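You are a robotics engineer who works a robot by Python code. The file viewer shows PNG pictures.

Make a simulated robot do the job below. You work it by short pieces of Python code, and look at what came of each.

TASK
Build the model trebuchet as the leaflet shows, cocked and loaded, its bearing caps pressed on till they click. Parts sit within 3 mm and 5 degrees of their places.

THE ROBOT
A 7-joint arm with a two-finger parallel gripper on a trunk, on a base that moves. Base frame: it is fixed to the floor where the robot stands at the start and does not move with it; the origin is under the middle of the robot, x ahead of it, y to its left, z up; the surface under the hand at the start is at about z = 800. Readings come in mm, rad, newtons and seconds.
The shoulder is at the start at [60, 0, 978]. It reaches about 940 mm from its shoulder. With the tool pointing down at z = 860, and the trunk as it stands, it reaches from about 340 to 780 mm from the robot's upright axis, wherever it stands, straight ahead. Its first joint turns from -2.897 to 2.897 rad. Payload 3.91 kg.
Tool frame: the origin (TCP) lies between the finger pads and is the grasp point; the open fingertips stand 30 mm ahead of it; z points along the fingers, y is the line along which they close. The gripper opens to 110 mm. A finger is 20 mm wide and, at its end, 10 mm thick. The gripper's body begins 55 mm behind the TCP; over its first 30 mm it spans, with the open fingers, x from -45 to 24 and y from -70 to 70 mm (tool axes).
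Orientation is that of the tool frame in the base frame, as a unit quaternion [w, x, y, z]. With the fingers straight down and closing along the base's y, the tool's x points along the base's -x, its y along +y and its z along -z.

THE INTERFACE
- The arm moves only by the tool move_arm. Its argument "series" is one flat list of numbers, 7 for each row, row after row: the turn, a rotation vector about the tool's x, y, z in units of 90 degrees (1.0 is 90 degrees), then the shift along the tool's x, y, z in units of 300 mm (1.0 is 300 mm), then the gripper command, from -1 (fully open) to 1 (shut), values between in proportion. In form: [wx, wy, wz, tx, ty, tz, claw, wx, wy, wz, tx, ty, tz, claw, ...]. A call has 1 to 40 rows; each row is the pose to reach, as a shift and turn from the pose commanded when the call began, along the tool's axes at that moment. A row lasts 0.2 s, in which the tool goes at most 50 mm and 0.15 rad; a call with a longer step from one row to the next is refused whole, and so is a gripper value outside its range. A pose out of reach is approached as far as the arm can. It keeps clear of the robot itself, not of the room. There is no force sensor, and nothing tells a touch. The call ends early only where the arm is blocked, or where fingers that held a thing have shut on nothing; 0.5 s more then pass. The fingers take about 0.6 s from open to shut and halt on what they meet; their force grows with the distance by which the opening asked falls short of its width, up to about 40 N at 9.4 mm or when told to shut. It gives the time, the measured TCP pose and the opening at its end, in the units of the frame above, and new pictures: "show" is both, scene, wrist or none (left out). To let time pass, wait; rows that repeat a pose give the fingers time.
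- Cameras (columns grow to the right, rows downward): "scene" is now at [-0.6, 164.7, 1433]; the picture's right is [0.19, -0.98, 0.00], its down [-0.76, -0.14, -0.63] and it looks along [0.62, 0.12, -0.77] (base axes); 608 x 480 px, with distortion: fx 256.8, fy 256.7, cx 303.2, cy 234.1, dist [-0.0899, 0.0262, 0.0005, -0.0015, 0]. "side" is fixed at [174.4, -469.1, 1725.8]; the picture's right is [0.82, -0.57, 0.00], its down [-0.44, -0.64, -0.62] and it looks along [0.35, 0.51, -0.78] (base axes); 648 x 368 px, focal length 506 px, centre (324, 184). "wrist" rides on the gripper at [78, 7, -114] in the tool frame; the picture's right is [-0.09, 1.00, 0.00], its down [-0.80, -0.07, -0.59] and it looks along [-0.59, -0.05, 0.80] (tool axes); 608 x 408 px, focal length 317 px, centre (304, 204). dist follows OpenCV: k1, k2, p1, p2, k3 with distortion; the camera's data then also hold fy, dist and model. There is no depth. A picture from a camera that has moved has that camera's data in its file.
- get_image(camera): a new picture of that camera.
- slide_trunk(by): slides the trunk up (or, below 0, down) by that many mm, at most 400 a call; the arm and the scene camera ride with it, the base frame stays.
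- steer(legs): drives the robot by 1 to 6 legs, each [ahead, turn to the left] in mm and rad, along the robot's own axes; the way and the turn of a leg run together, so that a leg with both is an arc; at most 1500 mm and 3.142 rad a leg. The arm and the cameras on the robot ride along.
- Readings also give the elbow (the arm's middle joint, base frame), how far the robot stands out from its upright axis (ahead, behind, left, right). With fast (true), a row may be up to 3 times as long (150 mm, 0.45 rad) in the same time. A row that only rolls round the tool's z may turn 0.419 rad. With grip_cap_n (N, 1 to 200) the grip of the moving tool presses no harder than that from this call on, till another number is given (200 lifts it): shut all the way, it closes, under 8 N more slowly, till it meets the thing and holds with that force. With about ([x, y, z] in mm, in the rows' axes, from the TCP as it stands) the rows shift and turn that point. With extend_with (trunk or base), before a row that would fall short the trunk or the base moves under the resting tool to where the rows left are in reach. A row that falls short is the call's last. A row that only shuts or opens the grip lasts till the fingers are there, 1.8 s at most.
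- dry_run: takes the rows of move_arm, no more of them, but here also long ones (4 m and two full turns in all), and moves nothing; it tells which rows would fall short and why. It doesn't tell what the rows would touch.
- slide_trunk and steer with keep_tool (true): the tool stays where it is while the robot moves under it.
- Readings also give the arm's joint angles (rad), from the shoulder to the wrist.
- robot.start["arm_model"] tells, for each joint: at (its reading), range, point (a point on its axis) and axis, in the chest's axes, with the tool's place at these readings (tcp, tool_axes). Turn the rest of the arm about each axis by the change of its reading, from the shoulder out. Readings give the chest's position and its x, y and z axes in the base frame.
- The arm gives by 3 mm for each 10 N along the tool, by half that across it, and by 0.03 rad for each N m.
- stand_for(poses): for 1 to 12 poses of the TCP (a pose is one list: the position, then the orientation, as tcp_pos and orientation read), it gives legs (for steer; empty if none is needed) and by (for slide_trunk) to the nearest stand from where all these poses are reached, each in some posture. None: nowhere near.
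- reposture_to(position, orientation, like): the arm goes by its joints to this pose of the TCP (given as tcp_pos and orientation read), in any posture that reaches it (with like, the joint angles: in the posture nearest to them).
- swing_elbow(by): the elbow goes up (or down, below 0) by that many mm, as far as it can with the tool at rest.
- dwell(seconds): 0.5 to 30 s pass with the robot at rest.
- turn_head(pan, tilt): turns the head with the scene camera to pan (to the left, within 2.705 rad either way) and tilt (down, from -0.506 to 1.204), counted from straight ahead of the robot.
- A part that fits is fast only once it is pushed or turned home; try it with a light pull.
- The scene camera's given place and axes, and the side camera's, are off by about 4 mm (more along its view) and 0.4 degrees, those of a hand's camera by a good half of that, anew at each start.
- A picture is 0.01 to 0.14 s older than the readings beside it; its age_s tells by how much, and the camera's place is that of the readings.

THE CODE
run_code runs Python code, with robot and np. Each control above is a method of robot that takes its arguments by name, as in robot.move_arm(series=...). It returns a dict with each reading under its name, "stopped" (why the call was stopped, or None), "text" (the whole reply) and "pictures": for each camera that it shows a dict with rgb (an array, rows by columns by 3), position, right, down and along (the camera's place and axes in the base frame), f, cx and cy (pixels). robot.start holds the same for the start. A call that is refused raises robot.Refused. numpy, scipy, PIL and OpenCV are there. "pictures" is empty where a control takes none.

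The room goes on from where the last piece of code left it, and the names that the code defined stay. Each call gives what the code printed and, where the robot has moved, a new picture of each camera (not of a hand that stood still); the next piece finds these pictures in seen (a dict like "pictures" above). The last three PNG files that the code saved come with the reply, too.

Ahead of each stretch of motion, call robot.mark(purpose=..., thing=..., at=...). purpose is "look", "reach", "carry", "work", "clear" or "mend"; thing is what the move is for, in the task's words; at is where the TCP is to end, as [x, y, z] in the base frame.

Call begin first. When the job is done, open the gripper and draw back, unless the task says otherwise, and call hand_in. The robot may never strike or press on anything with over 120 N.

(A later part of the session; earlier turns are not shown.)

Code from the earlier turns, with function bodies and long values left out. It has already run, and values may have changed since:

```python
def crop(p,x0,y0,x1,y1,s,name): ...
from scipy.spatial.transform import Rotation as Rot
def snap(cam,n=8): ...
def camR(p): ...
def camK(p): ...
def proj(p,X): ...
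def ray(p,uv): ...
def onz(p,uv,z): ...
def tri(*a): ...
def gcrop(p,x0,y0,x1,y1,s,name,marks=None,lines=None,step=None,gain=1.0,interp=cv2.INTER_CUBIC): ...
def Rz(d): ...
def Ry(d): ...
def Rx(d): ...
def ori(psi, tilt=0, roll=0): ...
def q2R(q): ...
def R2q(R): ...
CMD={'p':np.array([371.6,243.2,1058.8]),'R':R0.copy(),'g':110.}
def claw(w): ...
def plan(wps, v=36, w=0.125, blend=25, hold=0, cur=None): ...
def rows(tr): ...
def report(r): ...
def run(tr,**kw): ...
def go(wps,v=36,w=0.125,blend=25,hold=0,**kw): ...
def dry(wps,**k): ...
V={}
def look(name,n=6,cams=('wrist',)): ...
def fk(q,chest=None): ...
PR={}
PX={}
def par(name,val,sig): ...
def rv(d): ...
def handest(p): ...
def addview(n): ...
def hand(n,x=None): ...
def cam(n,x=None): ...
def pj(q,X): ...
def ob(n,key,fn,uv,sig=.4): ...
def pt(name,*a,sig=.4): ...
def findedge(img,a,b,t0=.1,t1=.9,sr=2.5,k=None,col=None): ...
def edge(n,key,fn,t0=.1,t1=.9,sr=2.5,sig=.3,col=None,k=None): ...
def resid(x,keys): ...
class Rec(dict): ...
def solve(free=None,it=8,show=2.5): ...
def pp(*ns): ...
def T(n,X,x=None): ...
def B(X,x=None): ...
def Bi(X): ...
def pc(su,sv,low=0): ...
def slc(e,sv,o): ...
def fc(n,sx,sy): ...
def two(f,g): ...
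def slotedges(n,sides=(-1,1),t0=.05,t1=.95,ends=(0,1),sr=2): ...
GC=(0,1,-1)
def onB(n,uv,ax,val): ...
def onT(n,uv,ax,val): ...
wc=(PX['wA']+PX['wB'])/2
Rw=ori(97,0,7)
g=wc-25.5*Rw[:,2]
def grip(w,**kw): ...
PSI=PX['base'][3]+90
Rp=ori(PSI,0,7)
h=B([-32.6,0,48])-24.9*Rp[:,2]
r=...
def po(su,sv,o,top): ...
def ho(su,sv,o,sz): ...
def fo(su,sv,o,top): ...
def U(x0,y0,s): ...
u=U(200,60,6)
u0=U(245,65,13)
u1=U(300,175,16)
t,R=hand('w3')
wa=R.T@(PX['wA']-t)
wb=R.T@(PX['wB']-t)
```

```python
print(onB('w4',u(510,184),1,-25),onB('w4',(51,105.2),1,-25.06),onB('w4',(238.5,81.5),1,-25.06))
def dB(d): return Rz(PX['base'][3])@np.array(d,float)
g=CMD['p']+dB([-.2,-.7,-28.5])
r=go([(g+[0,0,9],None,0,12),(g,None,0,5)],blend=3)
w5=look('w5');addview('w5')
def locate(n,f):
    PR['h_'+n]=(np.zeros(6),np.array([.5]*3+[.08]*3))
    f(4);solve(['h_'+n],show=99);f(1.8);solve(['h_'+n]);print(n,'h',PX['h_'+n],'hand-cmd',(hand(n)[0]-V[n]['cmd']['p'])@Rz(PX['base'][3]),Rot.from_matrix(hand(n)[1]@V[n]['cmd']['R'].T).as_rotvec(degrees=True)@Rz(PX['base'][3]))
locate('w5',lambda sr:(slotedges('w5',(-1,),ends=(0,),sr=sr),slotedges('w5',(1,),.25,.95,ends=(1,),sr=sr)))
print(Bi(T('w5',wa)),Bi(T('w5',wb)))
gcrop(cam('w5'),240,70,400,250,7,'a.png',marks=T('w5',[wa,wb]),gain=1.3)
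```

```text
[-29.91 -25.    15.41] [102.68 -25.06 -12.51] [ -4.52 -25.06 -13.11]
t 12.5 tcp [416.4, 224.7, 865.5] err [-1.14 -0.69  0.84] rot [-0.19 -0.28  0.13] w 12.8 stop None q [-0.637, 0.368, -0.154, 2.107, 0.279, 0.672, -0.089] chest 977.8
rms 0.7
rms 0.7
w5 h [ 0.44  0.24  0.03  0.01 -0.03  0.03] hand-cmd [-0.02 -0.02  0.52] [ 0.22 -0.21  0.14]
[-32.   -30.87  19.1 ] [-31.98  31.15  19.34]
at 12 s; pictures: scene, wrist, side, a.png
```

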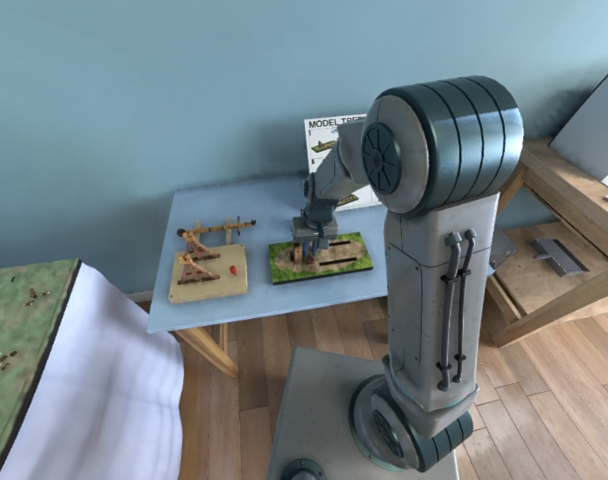

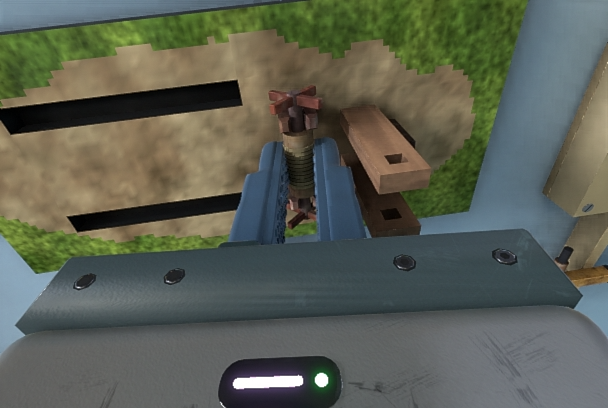

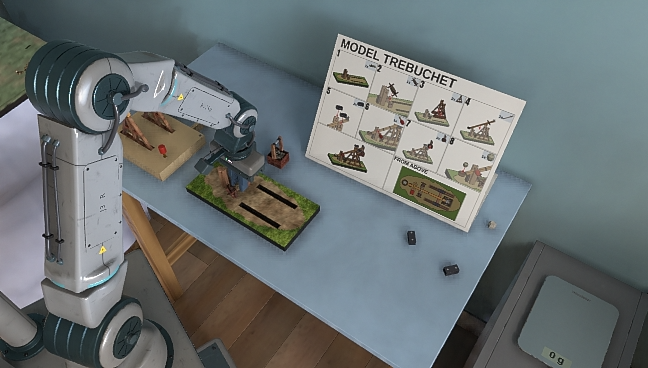

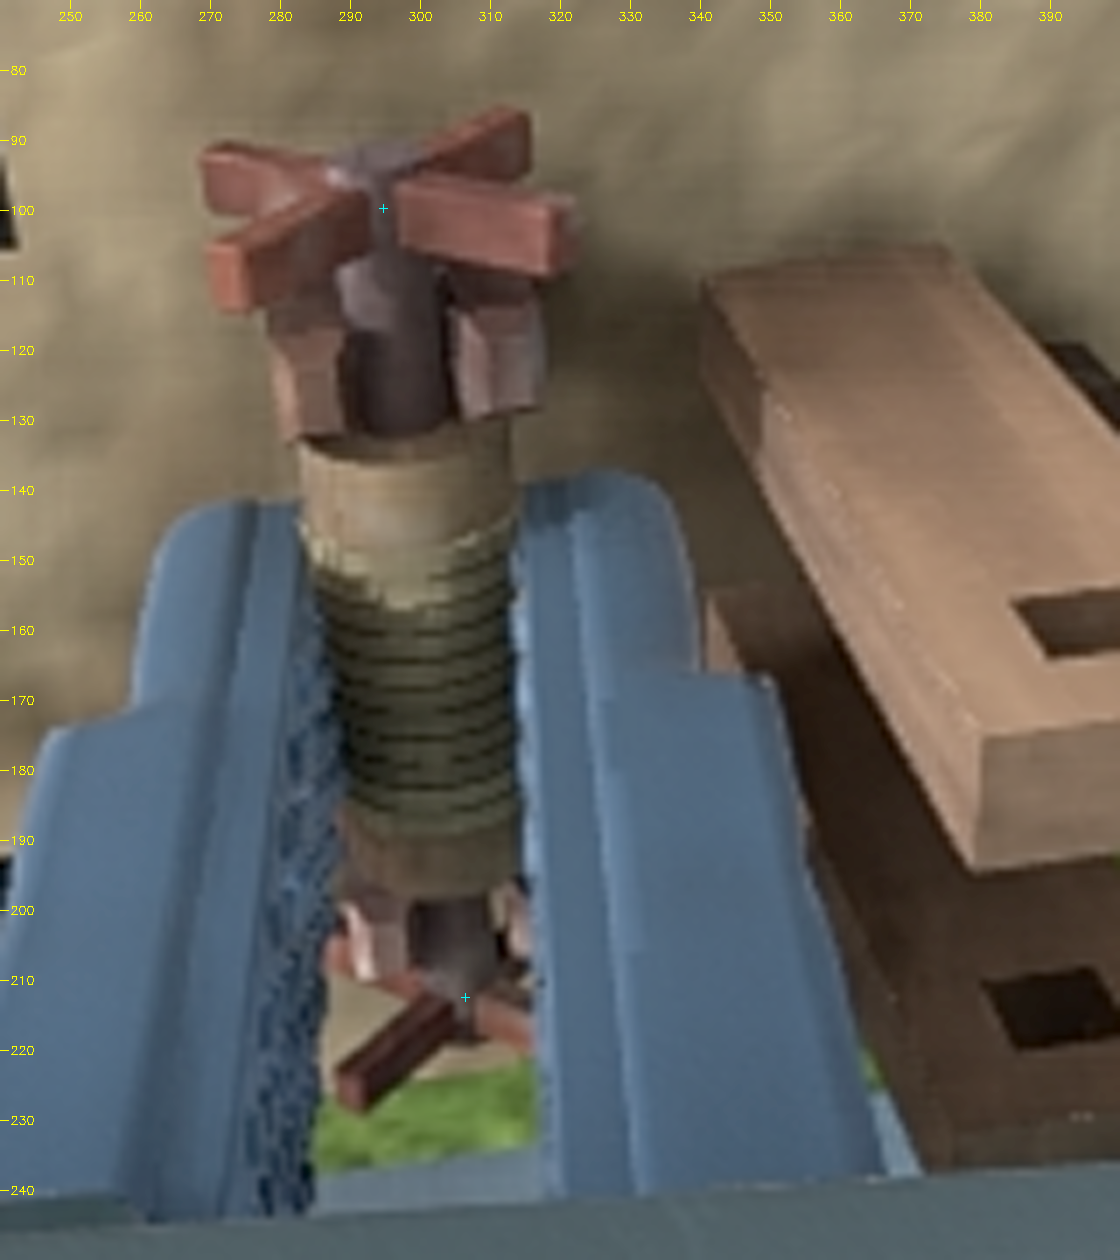

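```python
us=U(100,75,12);uc=U(150,130,4)
def tr3(*a): return tri(*[(cam(n),uv) for n,uv in a])
gcrop(cam('w0_scene'),160,205,265,310,12,'a.png')
gcrop(cam('w4'),500,130,608,270,8,'b.png')
for nm,a,b in [('f1top',us(272,368),uc(143,512)),('f2top',us(550,172),uc(153,418)),('s1R',us(632,888),uc(279,587)),('s1L',us(255,675),uc(112,611)),('s2R',us(885,681),uc(281,502)),('pintop',us(738,858),uc(331,552)),('pinfoot',us(777,975),uc(340,580))]:
    X,e=tr3(('w0_side',a),('w0_scene',b));print(nm,X,Bi(X),e)
uw=U(400,0,5)
X,e=tr3(('w0',uw(404,445)),('w0_side',(200.2,135.3)),('w0_scene',uc(369,460)));print('screw',X,Bi(X),e)
z=X[2]
for uv in[uw(724,131),uw(726,199),uw(1010,2),uw(378,490),uw(1038,217)]: print(Bi(onz(cam('w0'),uv,z)))
```

```text
f1top [278.59 499.04 944.86] [-333.95  -33.33  124.64] [array([-0.2,  0.9]), array([-0.3, -0.9])]
f2top [345.07 525.79 943.58] [-335.36   38.32  123.37] [array([-0. ,  0.2]), array([-0.1, -0.1])]
s1R [299.67 450.85 833.84] [-281.42  -30.72   13.63] [array([ 0.1, -0.3]), array([0.1, 0.2])]
s1L [259.98 555.86 831.68] [-393.68  -30.56   11.47] [array([ 0.2, -0.6]), array([0.2, 0.6])]
s2R [365.61 476.14 833.68] [-281.66   39.9    13.47] [array([ 0.1, -0.3]), array([0.1, 0.3])]
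pintop [314.61 411.55 867.42] [-239.37  -30.7    47.21] [array([ 0. , -0.1]), array([0. , 0.1])]
pinfoot [313.87 412.74 832.82] [-240.75  -30.98   12.6 ] [array([ 0. , -0.1]), array([0. , 0.1])]
screw [412.89 425.78 834.68] [-217.8    66.23   14.46] [array([0.1, 0.8]), array([-0.2, -0. ]), array([0.1, 0.2])]
[-279.25   31.49   14.46]
[-279.24   44.12   14.46]
[-325.74   31.57   14.46]
[-211.58   72.63   14.46]
[-332.81   73.55   14.46]
at 12 s; pictures: a.png, b.png
```

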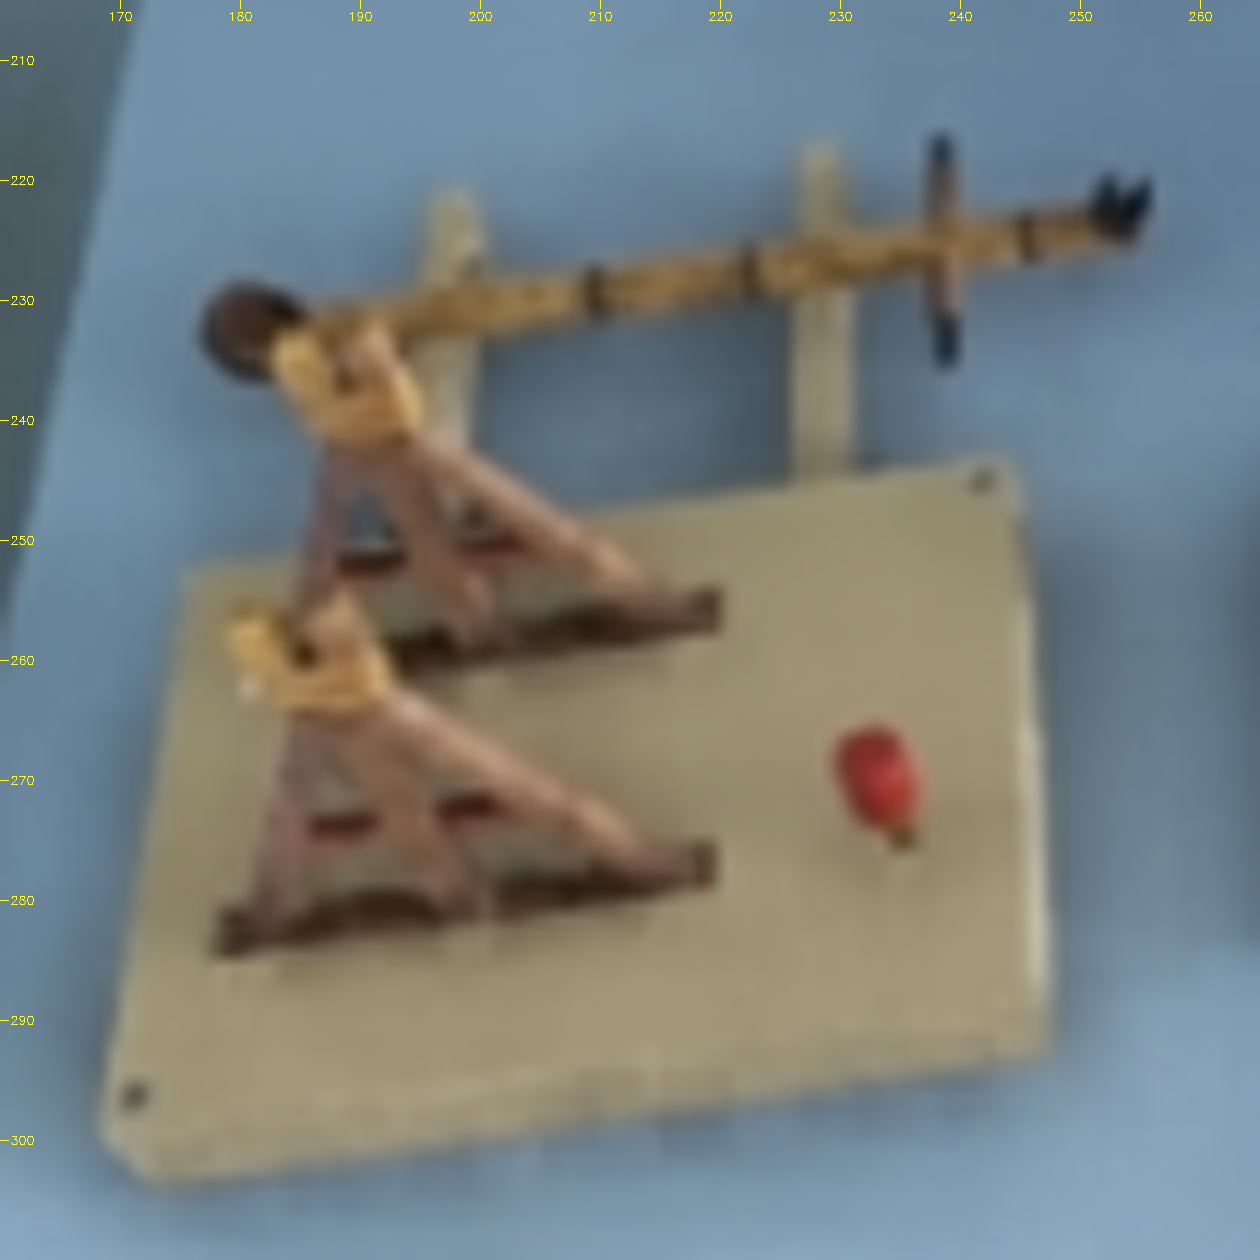

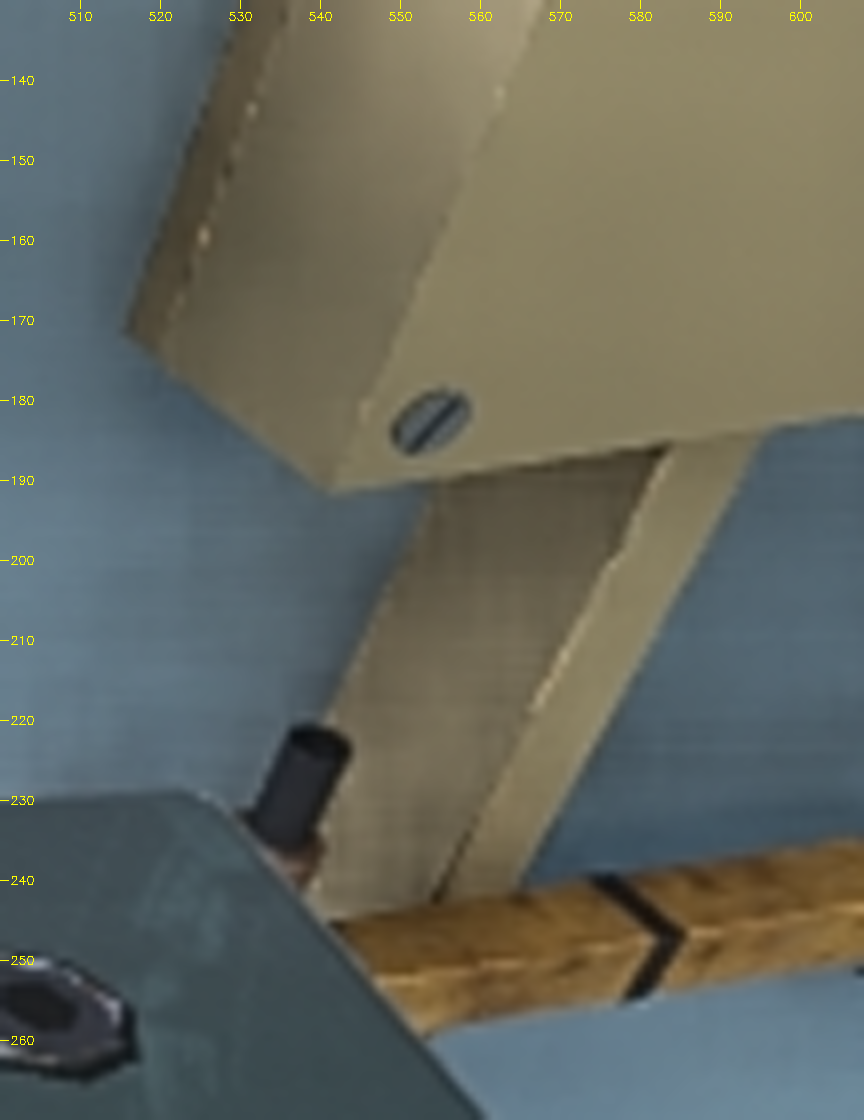

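```python
PSI=PX['base'][3]+90
g=CMD['p']+dB([-.3,0,-.9]);Rp=CMD['R']
r=run([(g,Rp,0)])
robot.mark(purpose='clear',thing='winch',at=list(g-80*Rp[:,2]))
r=grip(20)
robot.mark(purpose='reach',thing='far A-frame',at=list(B([-335.5,38,135])))
r=go([(g-75*Rp[:,2],Rp,20,25),(B([-110,0,190]),ori(PSI+15),40),(B([-285,-15,215]),ori(PSI+45),60)],blend=25)
w6=look('w6',cams=('wrist','side','scene'));addview('w6')
gcrop(cam('w6'),180,20,480,250,5,'a.png')
gcrop(V['w6_side'],200,145,280,215,14,'b.png',gain=1.3)
```

```text
t 12.8 tcp [416.5, 224.8, 865.3] err [-0.93 -0.87  1.54] rot [-0.3  -0.3   0.13] w 12.8 stop None q [-0.639, 0.368, -0.154, 2.107, 0.278, 0.672, -0.087] chest 977.8
t 13.4 tcp [416.5, 224.9, 865.2] err [-0.93 -0.77  1.44] rot [-0.3  -0.3   0.13] w 20.0 stop None q [-0.639, 0.37, -0.154, 2.107, 0.278, 0.672, -0.087] chest 977.8
t 16.7 tcp [311.1, 461.3, 1035.8] err [-2.    1.52  0.58] rot [-0.1  -0.06 -0.13] w 58.9 stop None q [-1.031, 0.398, 0.056, 1.491, -0.026, 1.257, -0.051] chest 977.7
at 17 s; pictures: scene, wrist, side, a.png, b.png
```

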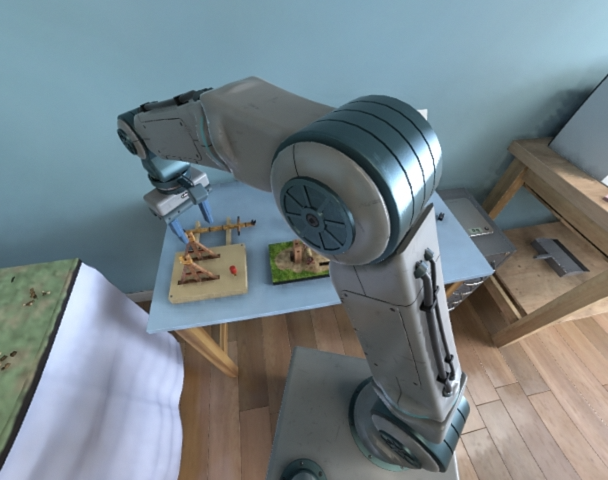

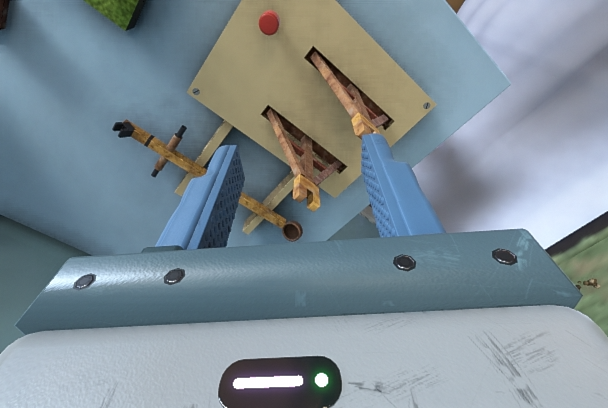

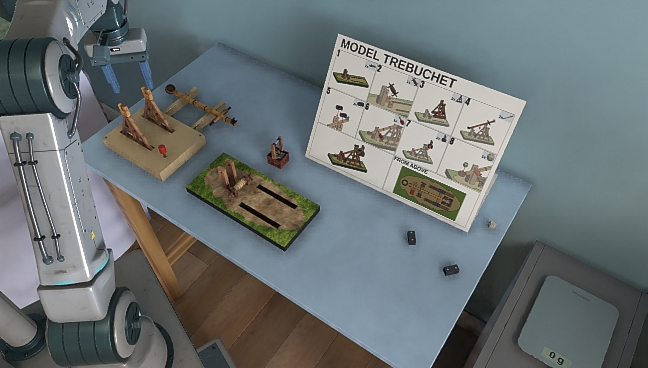

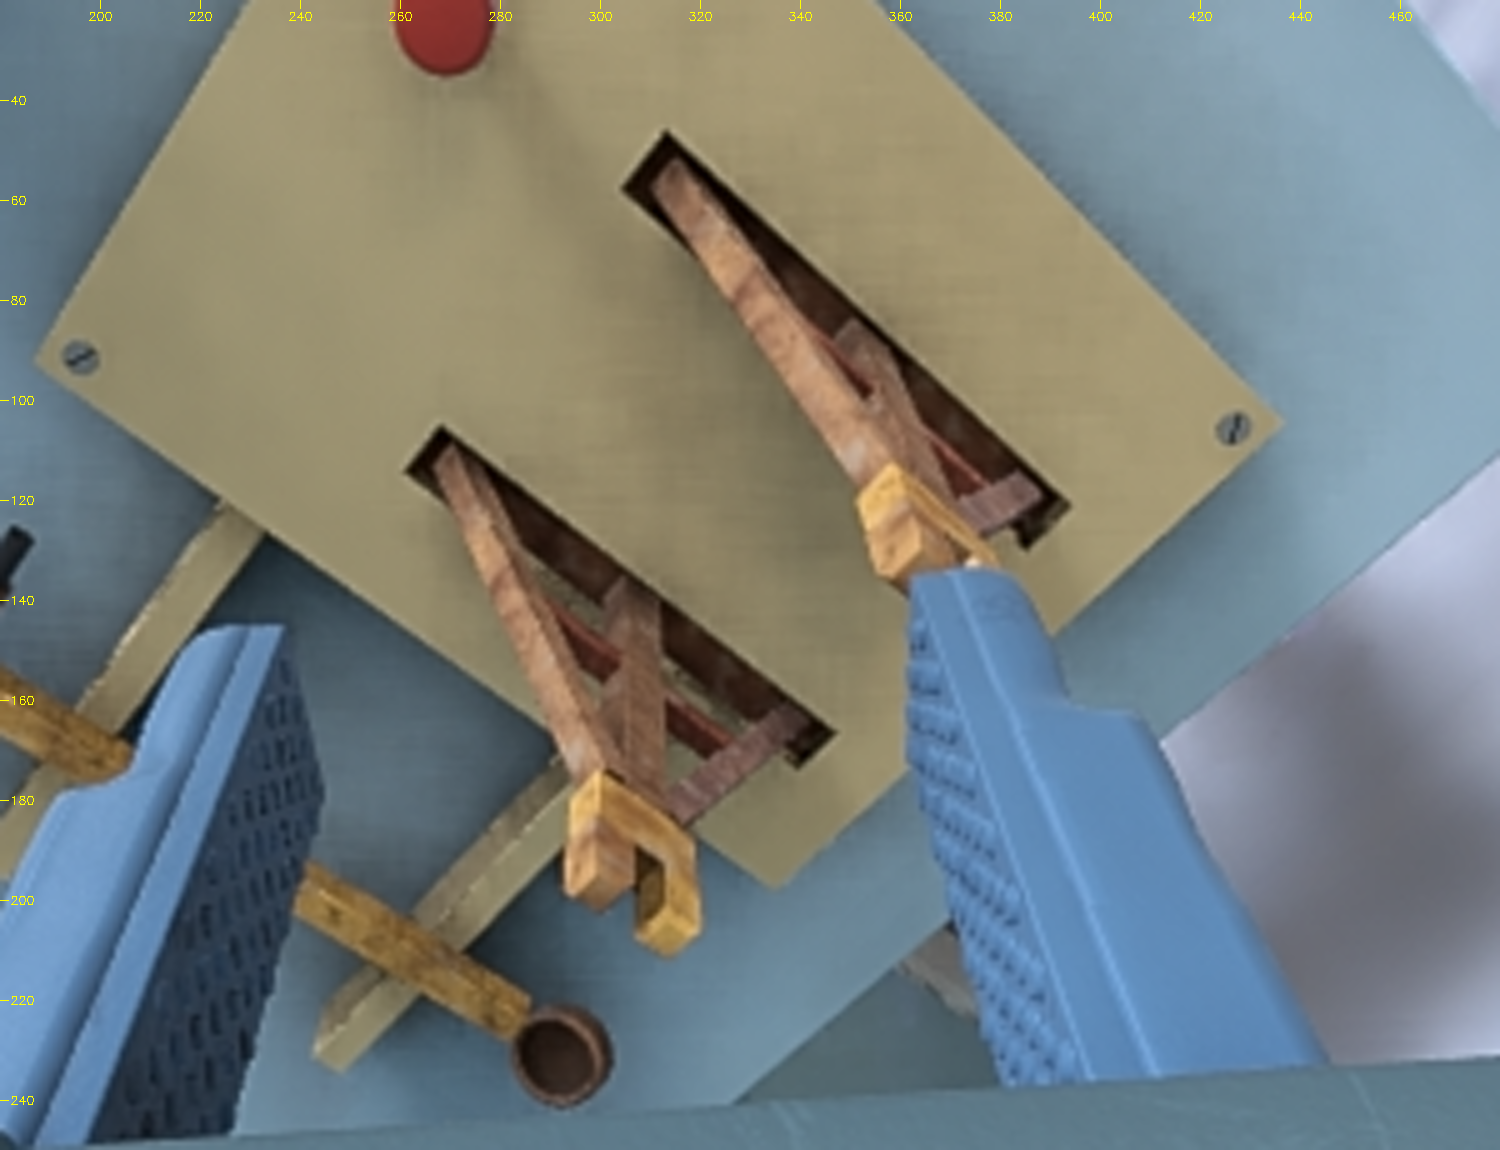

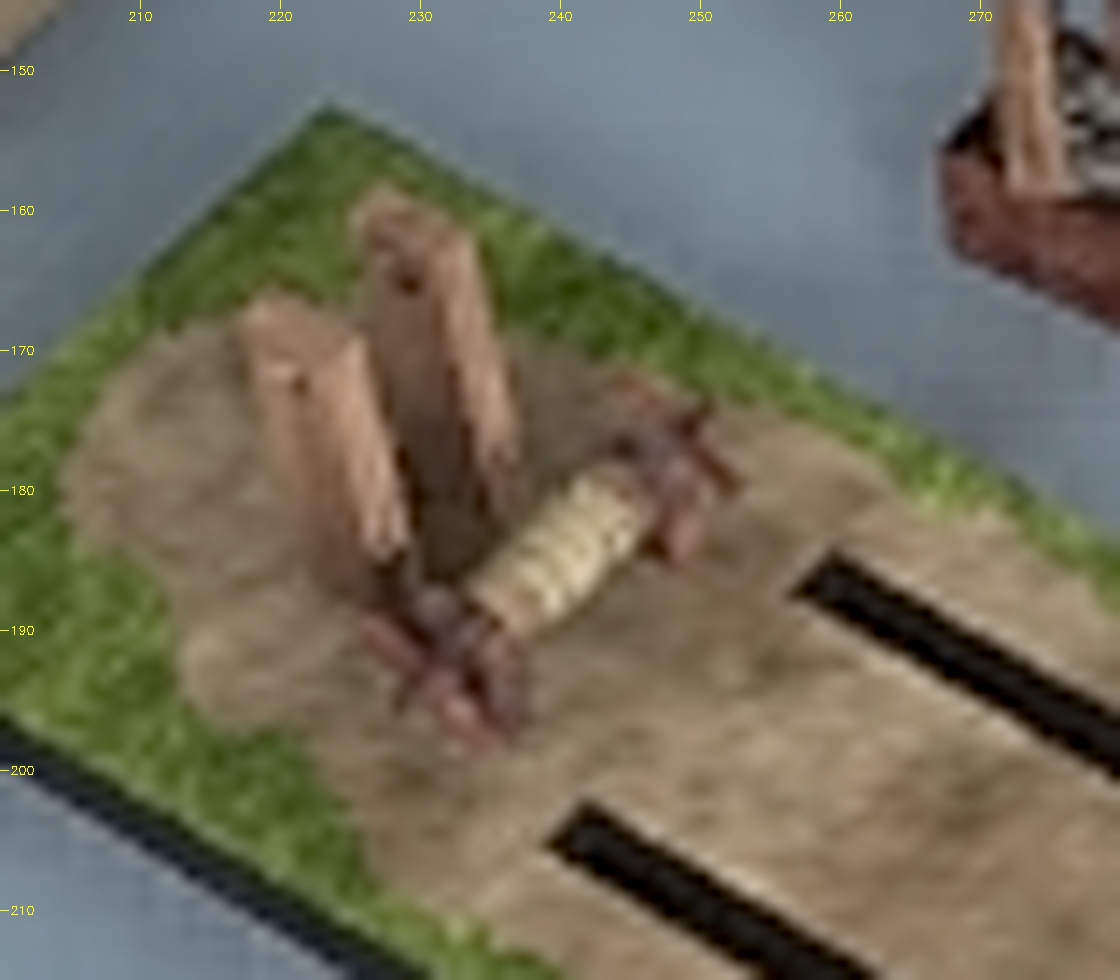

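```python
u6=U(180,20,5)
pt('scr1',('w0',uw(404,445)),('w4',(500+432/8,130+422/8)),('w6',u6(81,357)),('w0_side',(200.2,135.3)),('w0_scene',(160+982/12,205+480/12)),sig=.35)
pt('scr2',('w6',u6(1233,428)),('w0_side',us(72,750)),('w0_scene',(160+135/12,205+1097/12)),sig=.35)
par('rack',list(B([-335.5,3,14]))+[-69.2],10);par('rs',[55.5,35,6.3],5)
def F(name,X,x=None):
    b=(x or PX)[name];c,s=np.cos(np.radians(b[3])),np.sin(np.radians(b[3]));X=np.array(X,float)
    if len(b)>4: X=X@rv([b[4],b[5],0]).T
    return b[:3]+X@np.array([[c,s,0],[-s,c,0],[0,0,1]])
def rc(su,sv,o): return lambda x:F('rack',[su*x['rs'][0],sv*x['rs'][1]+o*x['rs'][2],0],x)
for a,uv in[((1,-1,-1),u6(666,129)),((1,-1,1),u6(620,188)),((-1,-1,-1),u6(1073,505)),((-1,-1,1),u6(1026,552)),((1,1,-1),u6(441,424)),((1,1,1),u6(402,471)),((-1,1,-1),u6(838,732)),((-1,1,1),u6(798,770))]: ob('w6',f'rc{a}',rc(*a),uv,.5)
ob('w0','rc1',rc(1,1,-1),uw(724,131),.5);ob('w0','rc2',rc(1,1,1),uw(726,199),.5)
solve()
for sv in(-1,1): edge('w6',f're{sv}',two(rc(1,sv,-1),rc(-1,sv,-1)),.05,.95,2)
solve();pp('mount','base','rack','rs','scr1','scr2','h_w6');print(Bi(PX['rack'][:3]))
gcrop(w6,255,95,355,220,11,'a.png',gain=1.4)
gcrop(w6,100,105,240,205,10,'b.png',gain=1.4)
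gcrop(V['w6_side'],160,75,245,135,16,'c.png',gain=1.3)
```

```text
rms 0.5
rms 0.49
mount [-2.53  1.12  3.28 -0.01 -0.06  0.01] +- [0.42 0.22 0.7  0.06 0.08 0.06]
base [428.09 198.59 820.27 -69.16] +- [0.25 0.3  0.72 0.06]
rack [312.33 514.74 831.13 -69.07] +- [0.5  0.88 1.62 0.14]
rs [55.54 34.86  6.45] +- [0.29 0.18 0.12]
scr1 [412.93 427.33 831.08] +- [0.49 0.51 0.93]
scr2 [220.2  552.3  831.13] +- [0.66 1.38 2.39]
h_w6 [ 0.17  0.06  0.18  0.01 -0.03  0.  ] +- [0.31 0.32 0.34 0.07 0.06 0.07]
[-336.65    4.28   10.86]
at 17 s; pictures: a.png, b.png, c.png
```

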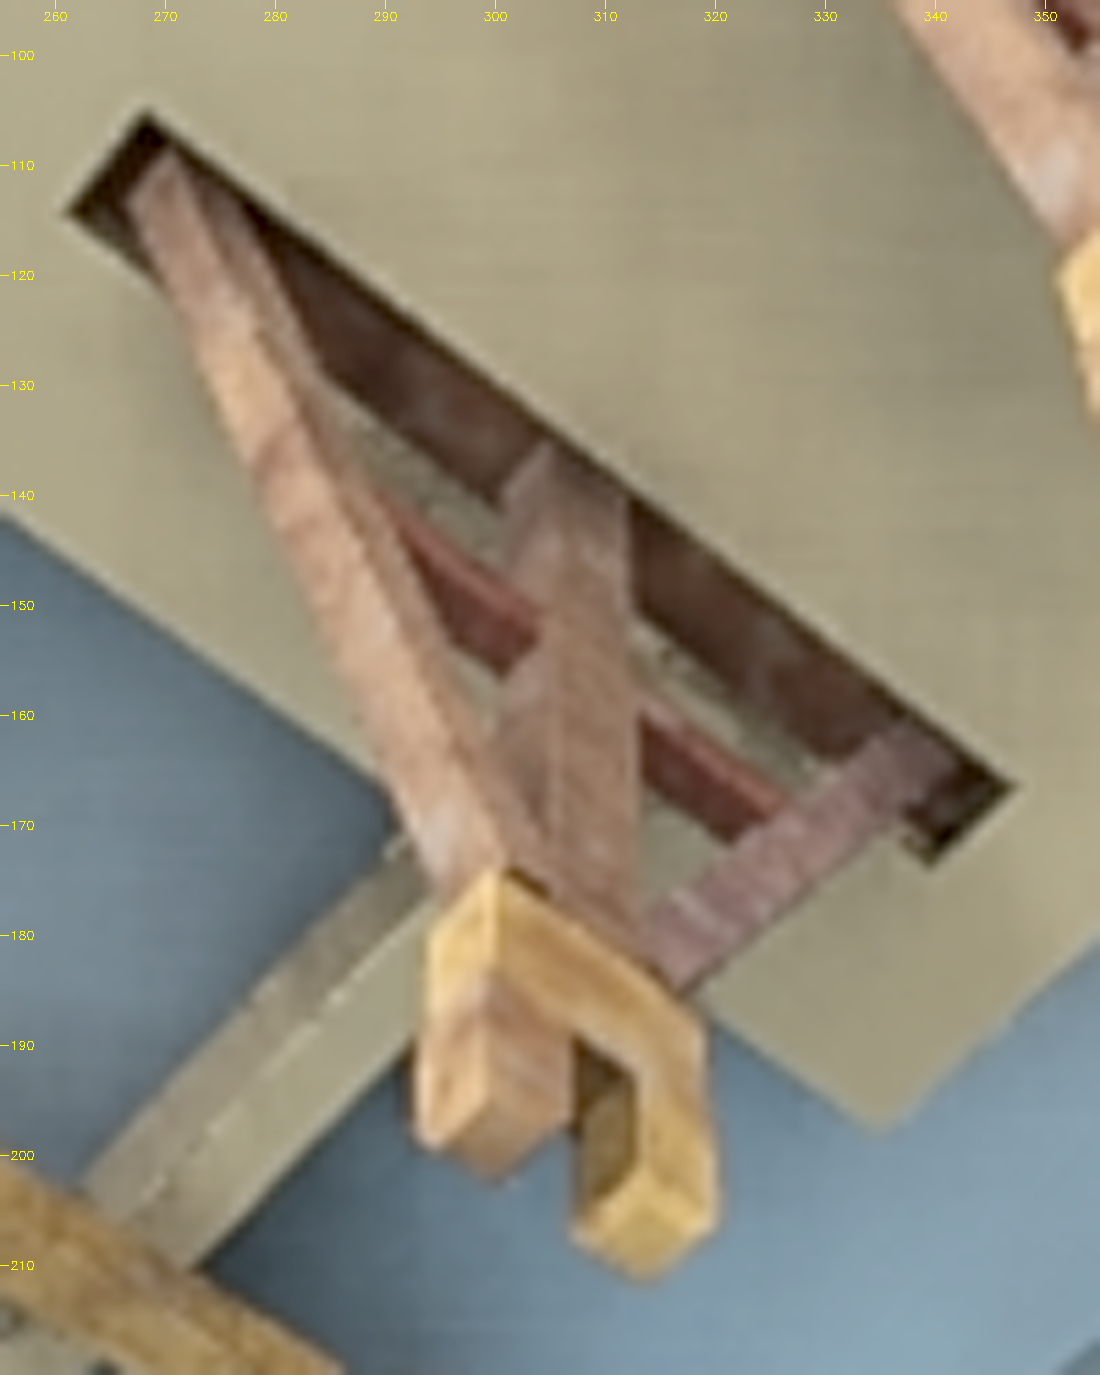

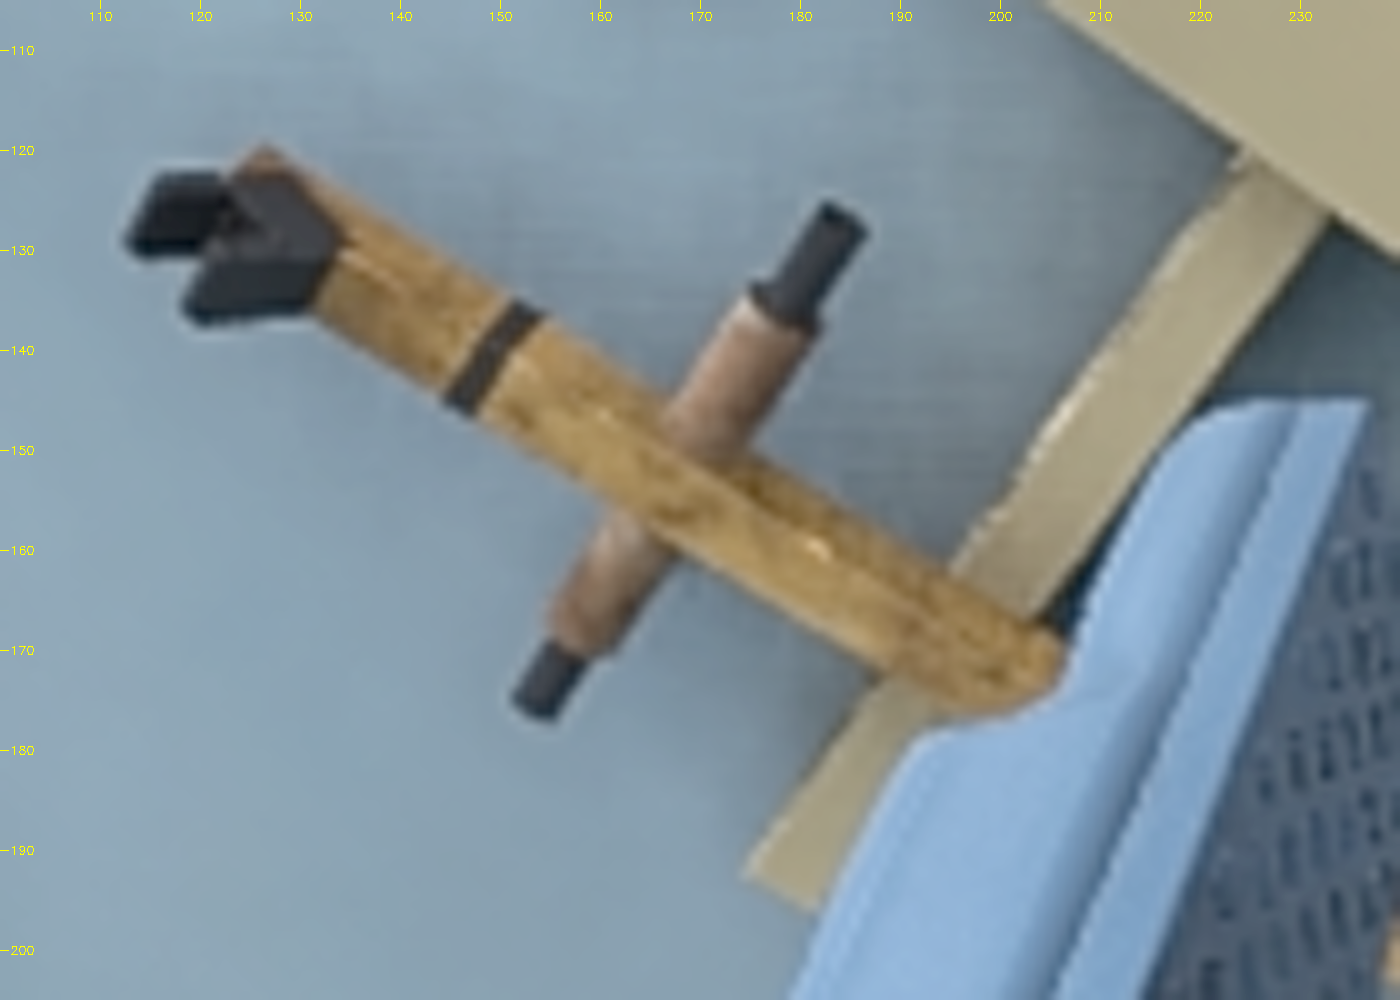

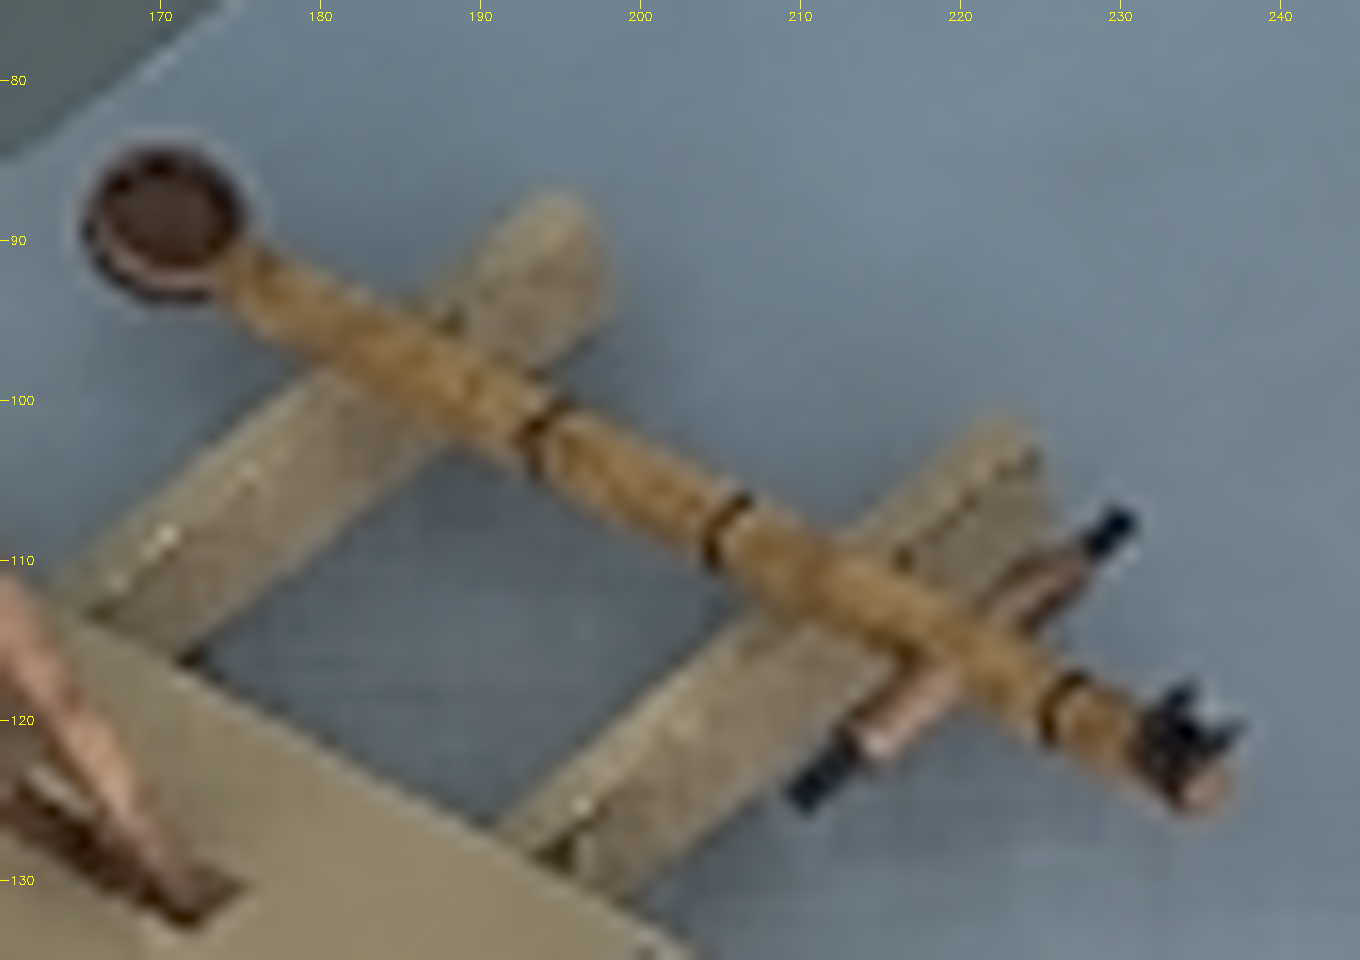

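```python
u6b=U(255,95,11)
vf=Bi(F('rack',[0,34.9,0]))[1]
for nm,uv,dv in[('botR',u6b(500,866),-5),('botL',u6b(704,1027),-5),('notchR',u6b(572,1030),-5),('notchL',u6b(636,1080),-5),('topLout',u6b(721,1218),-5),('topLfar',u6b(652,1284),5),('topRfar',u6b(414,1135),5),('legfoot',u6b(168,152),-4),('postfoot',u6b(545,440),-5)]:
    print(nm,onB('w6',uv,1,vf+dv))
PS2=PX['rack'][3]+180
h=F('rack',[0,34.9,0]);h[2]=820.3+128+30+22
r=go([(h,ori(PS2),34)])
w7=look('w7');addview('w7')
gcrop(cam('w7'),220,0,400,250,5,'a.png',marks=[rc(su,sv,o)(PX) for su in(-1,1) for sv in(-1,1) for o in(-1,1)],gain=1.3)
```

```text
botR [-325.84   34.18   95.65]
botL [-346.56   34.18   98.  ]
notchR [-332.96   34.18  111.53]
notchL [-339.17   34.18  112.26]
topLout [-347.06   34.18  122.67]
topLfar [-349.16   44.18  118.86]
topRfar [-326.35   44.18  120.07]
legfoot [-285.64   35.18    9.32]
postfoot [-330.14   34.18   11.19]
t 18.7 tcp [345.3, 527.6, 1000.2] err [ 0.37  0.4  -0.1 ] rot [-0.06 -0.09  0.17] w 34.8 stop None q [-0.949, 0.63, 0.216, 1.227, -0.134, 1.299, -0.777] chest 977.7
at 19 s; pictures: scene, wrist, side, a.png
```

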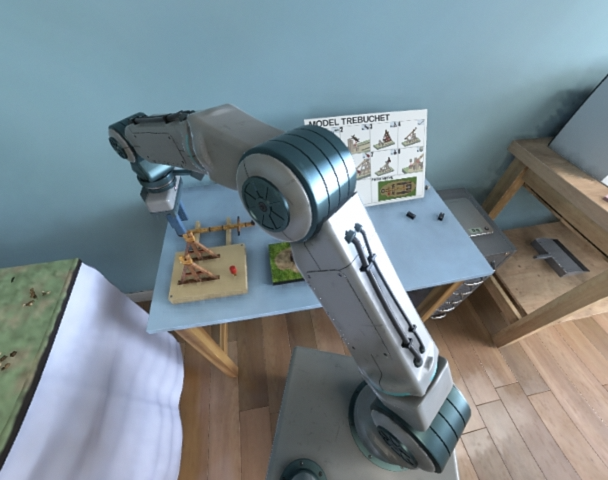

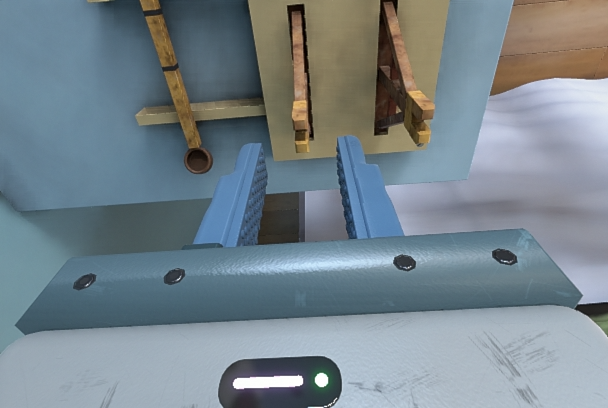

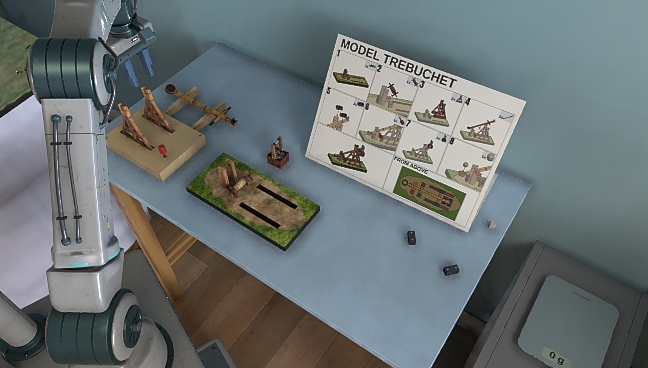

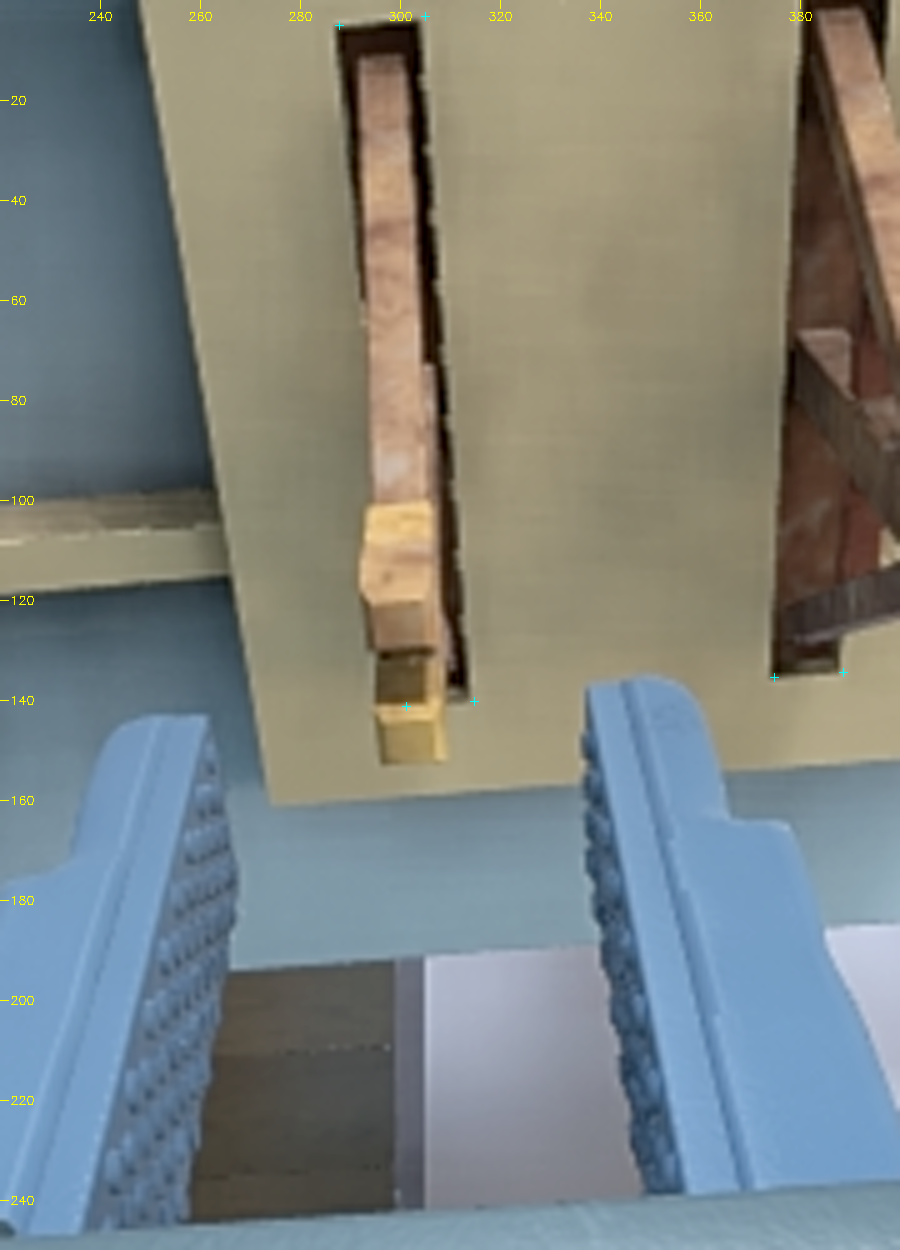

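```python
gcrop(w7,278,88,325,162,16,'a.png',gain=1.2)
gcrop(w7,368,0,445,155,9,'b.png',gain=1.6)
gcrop(w7,280,0,315,30,24,'c.png',gain=2.5)
```

```text
at 19 s; pictures: a.png, b.png, c.png
```

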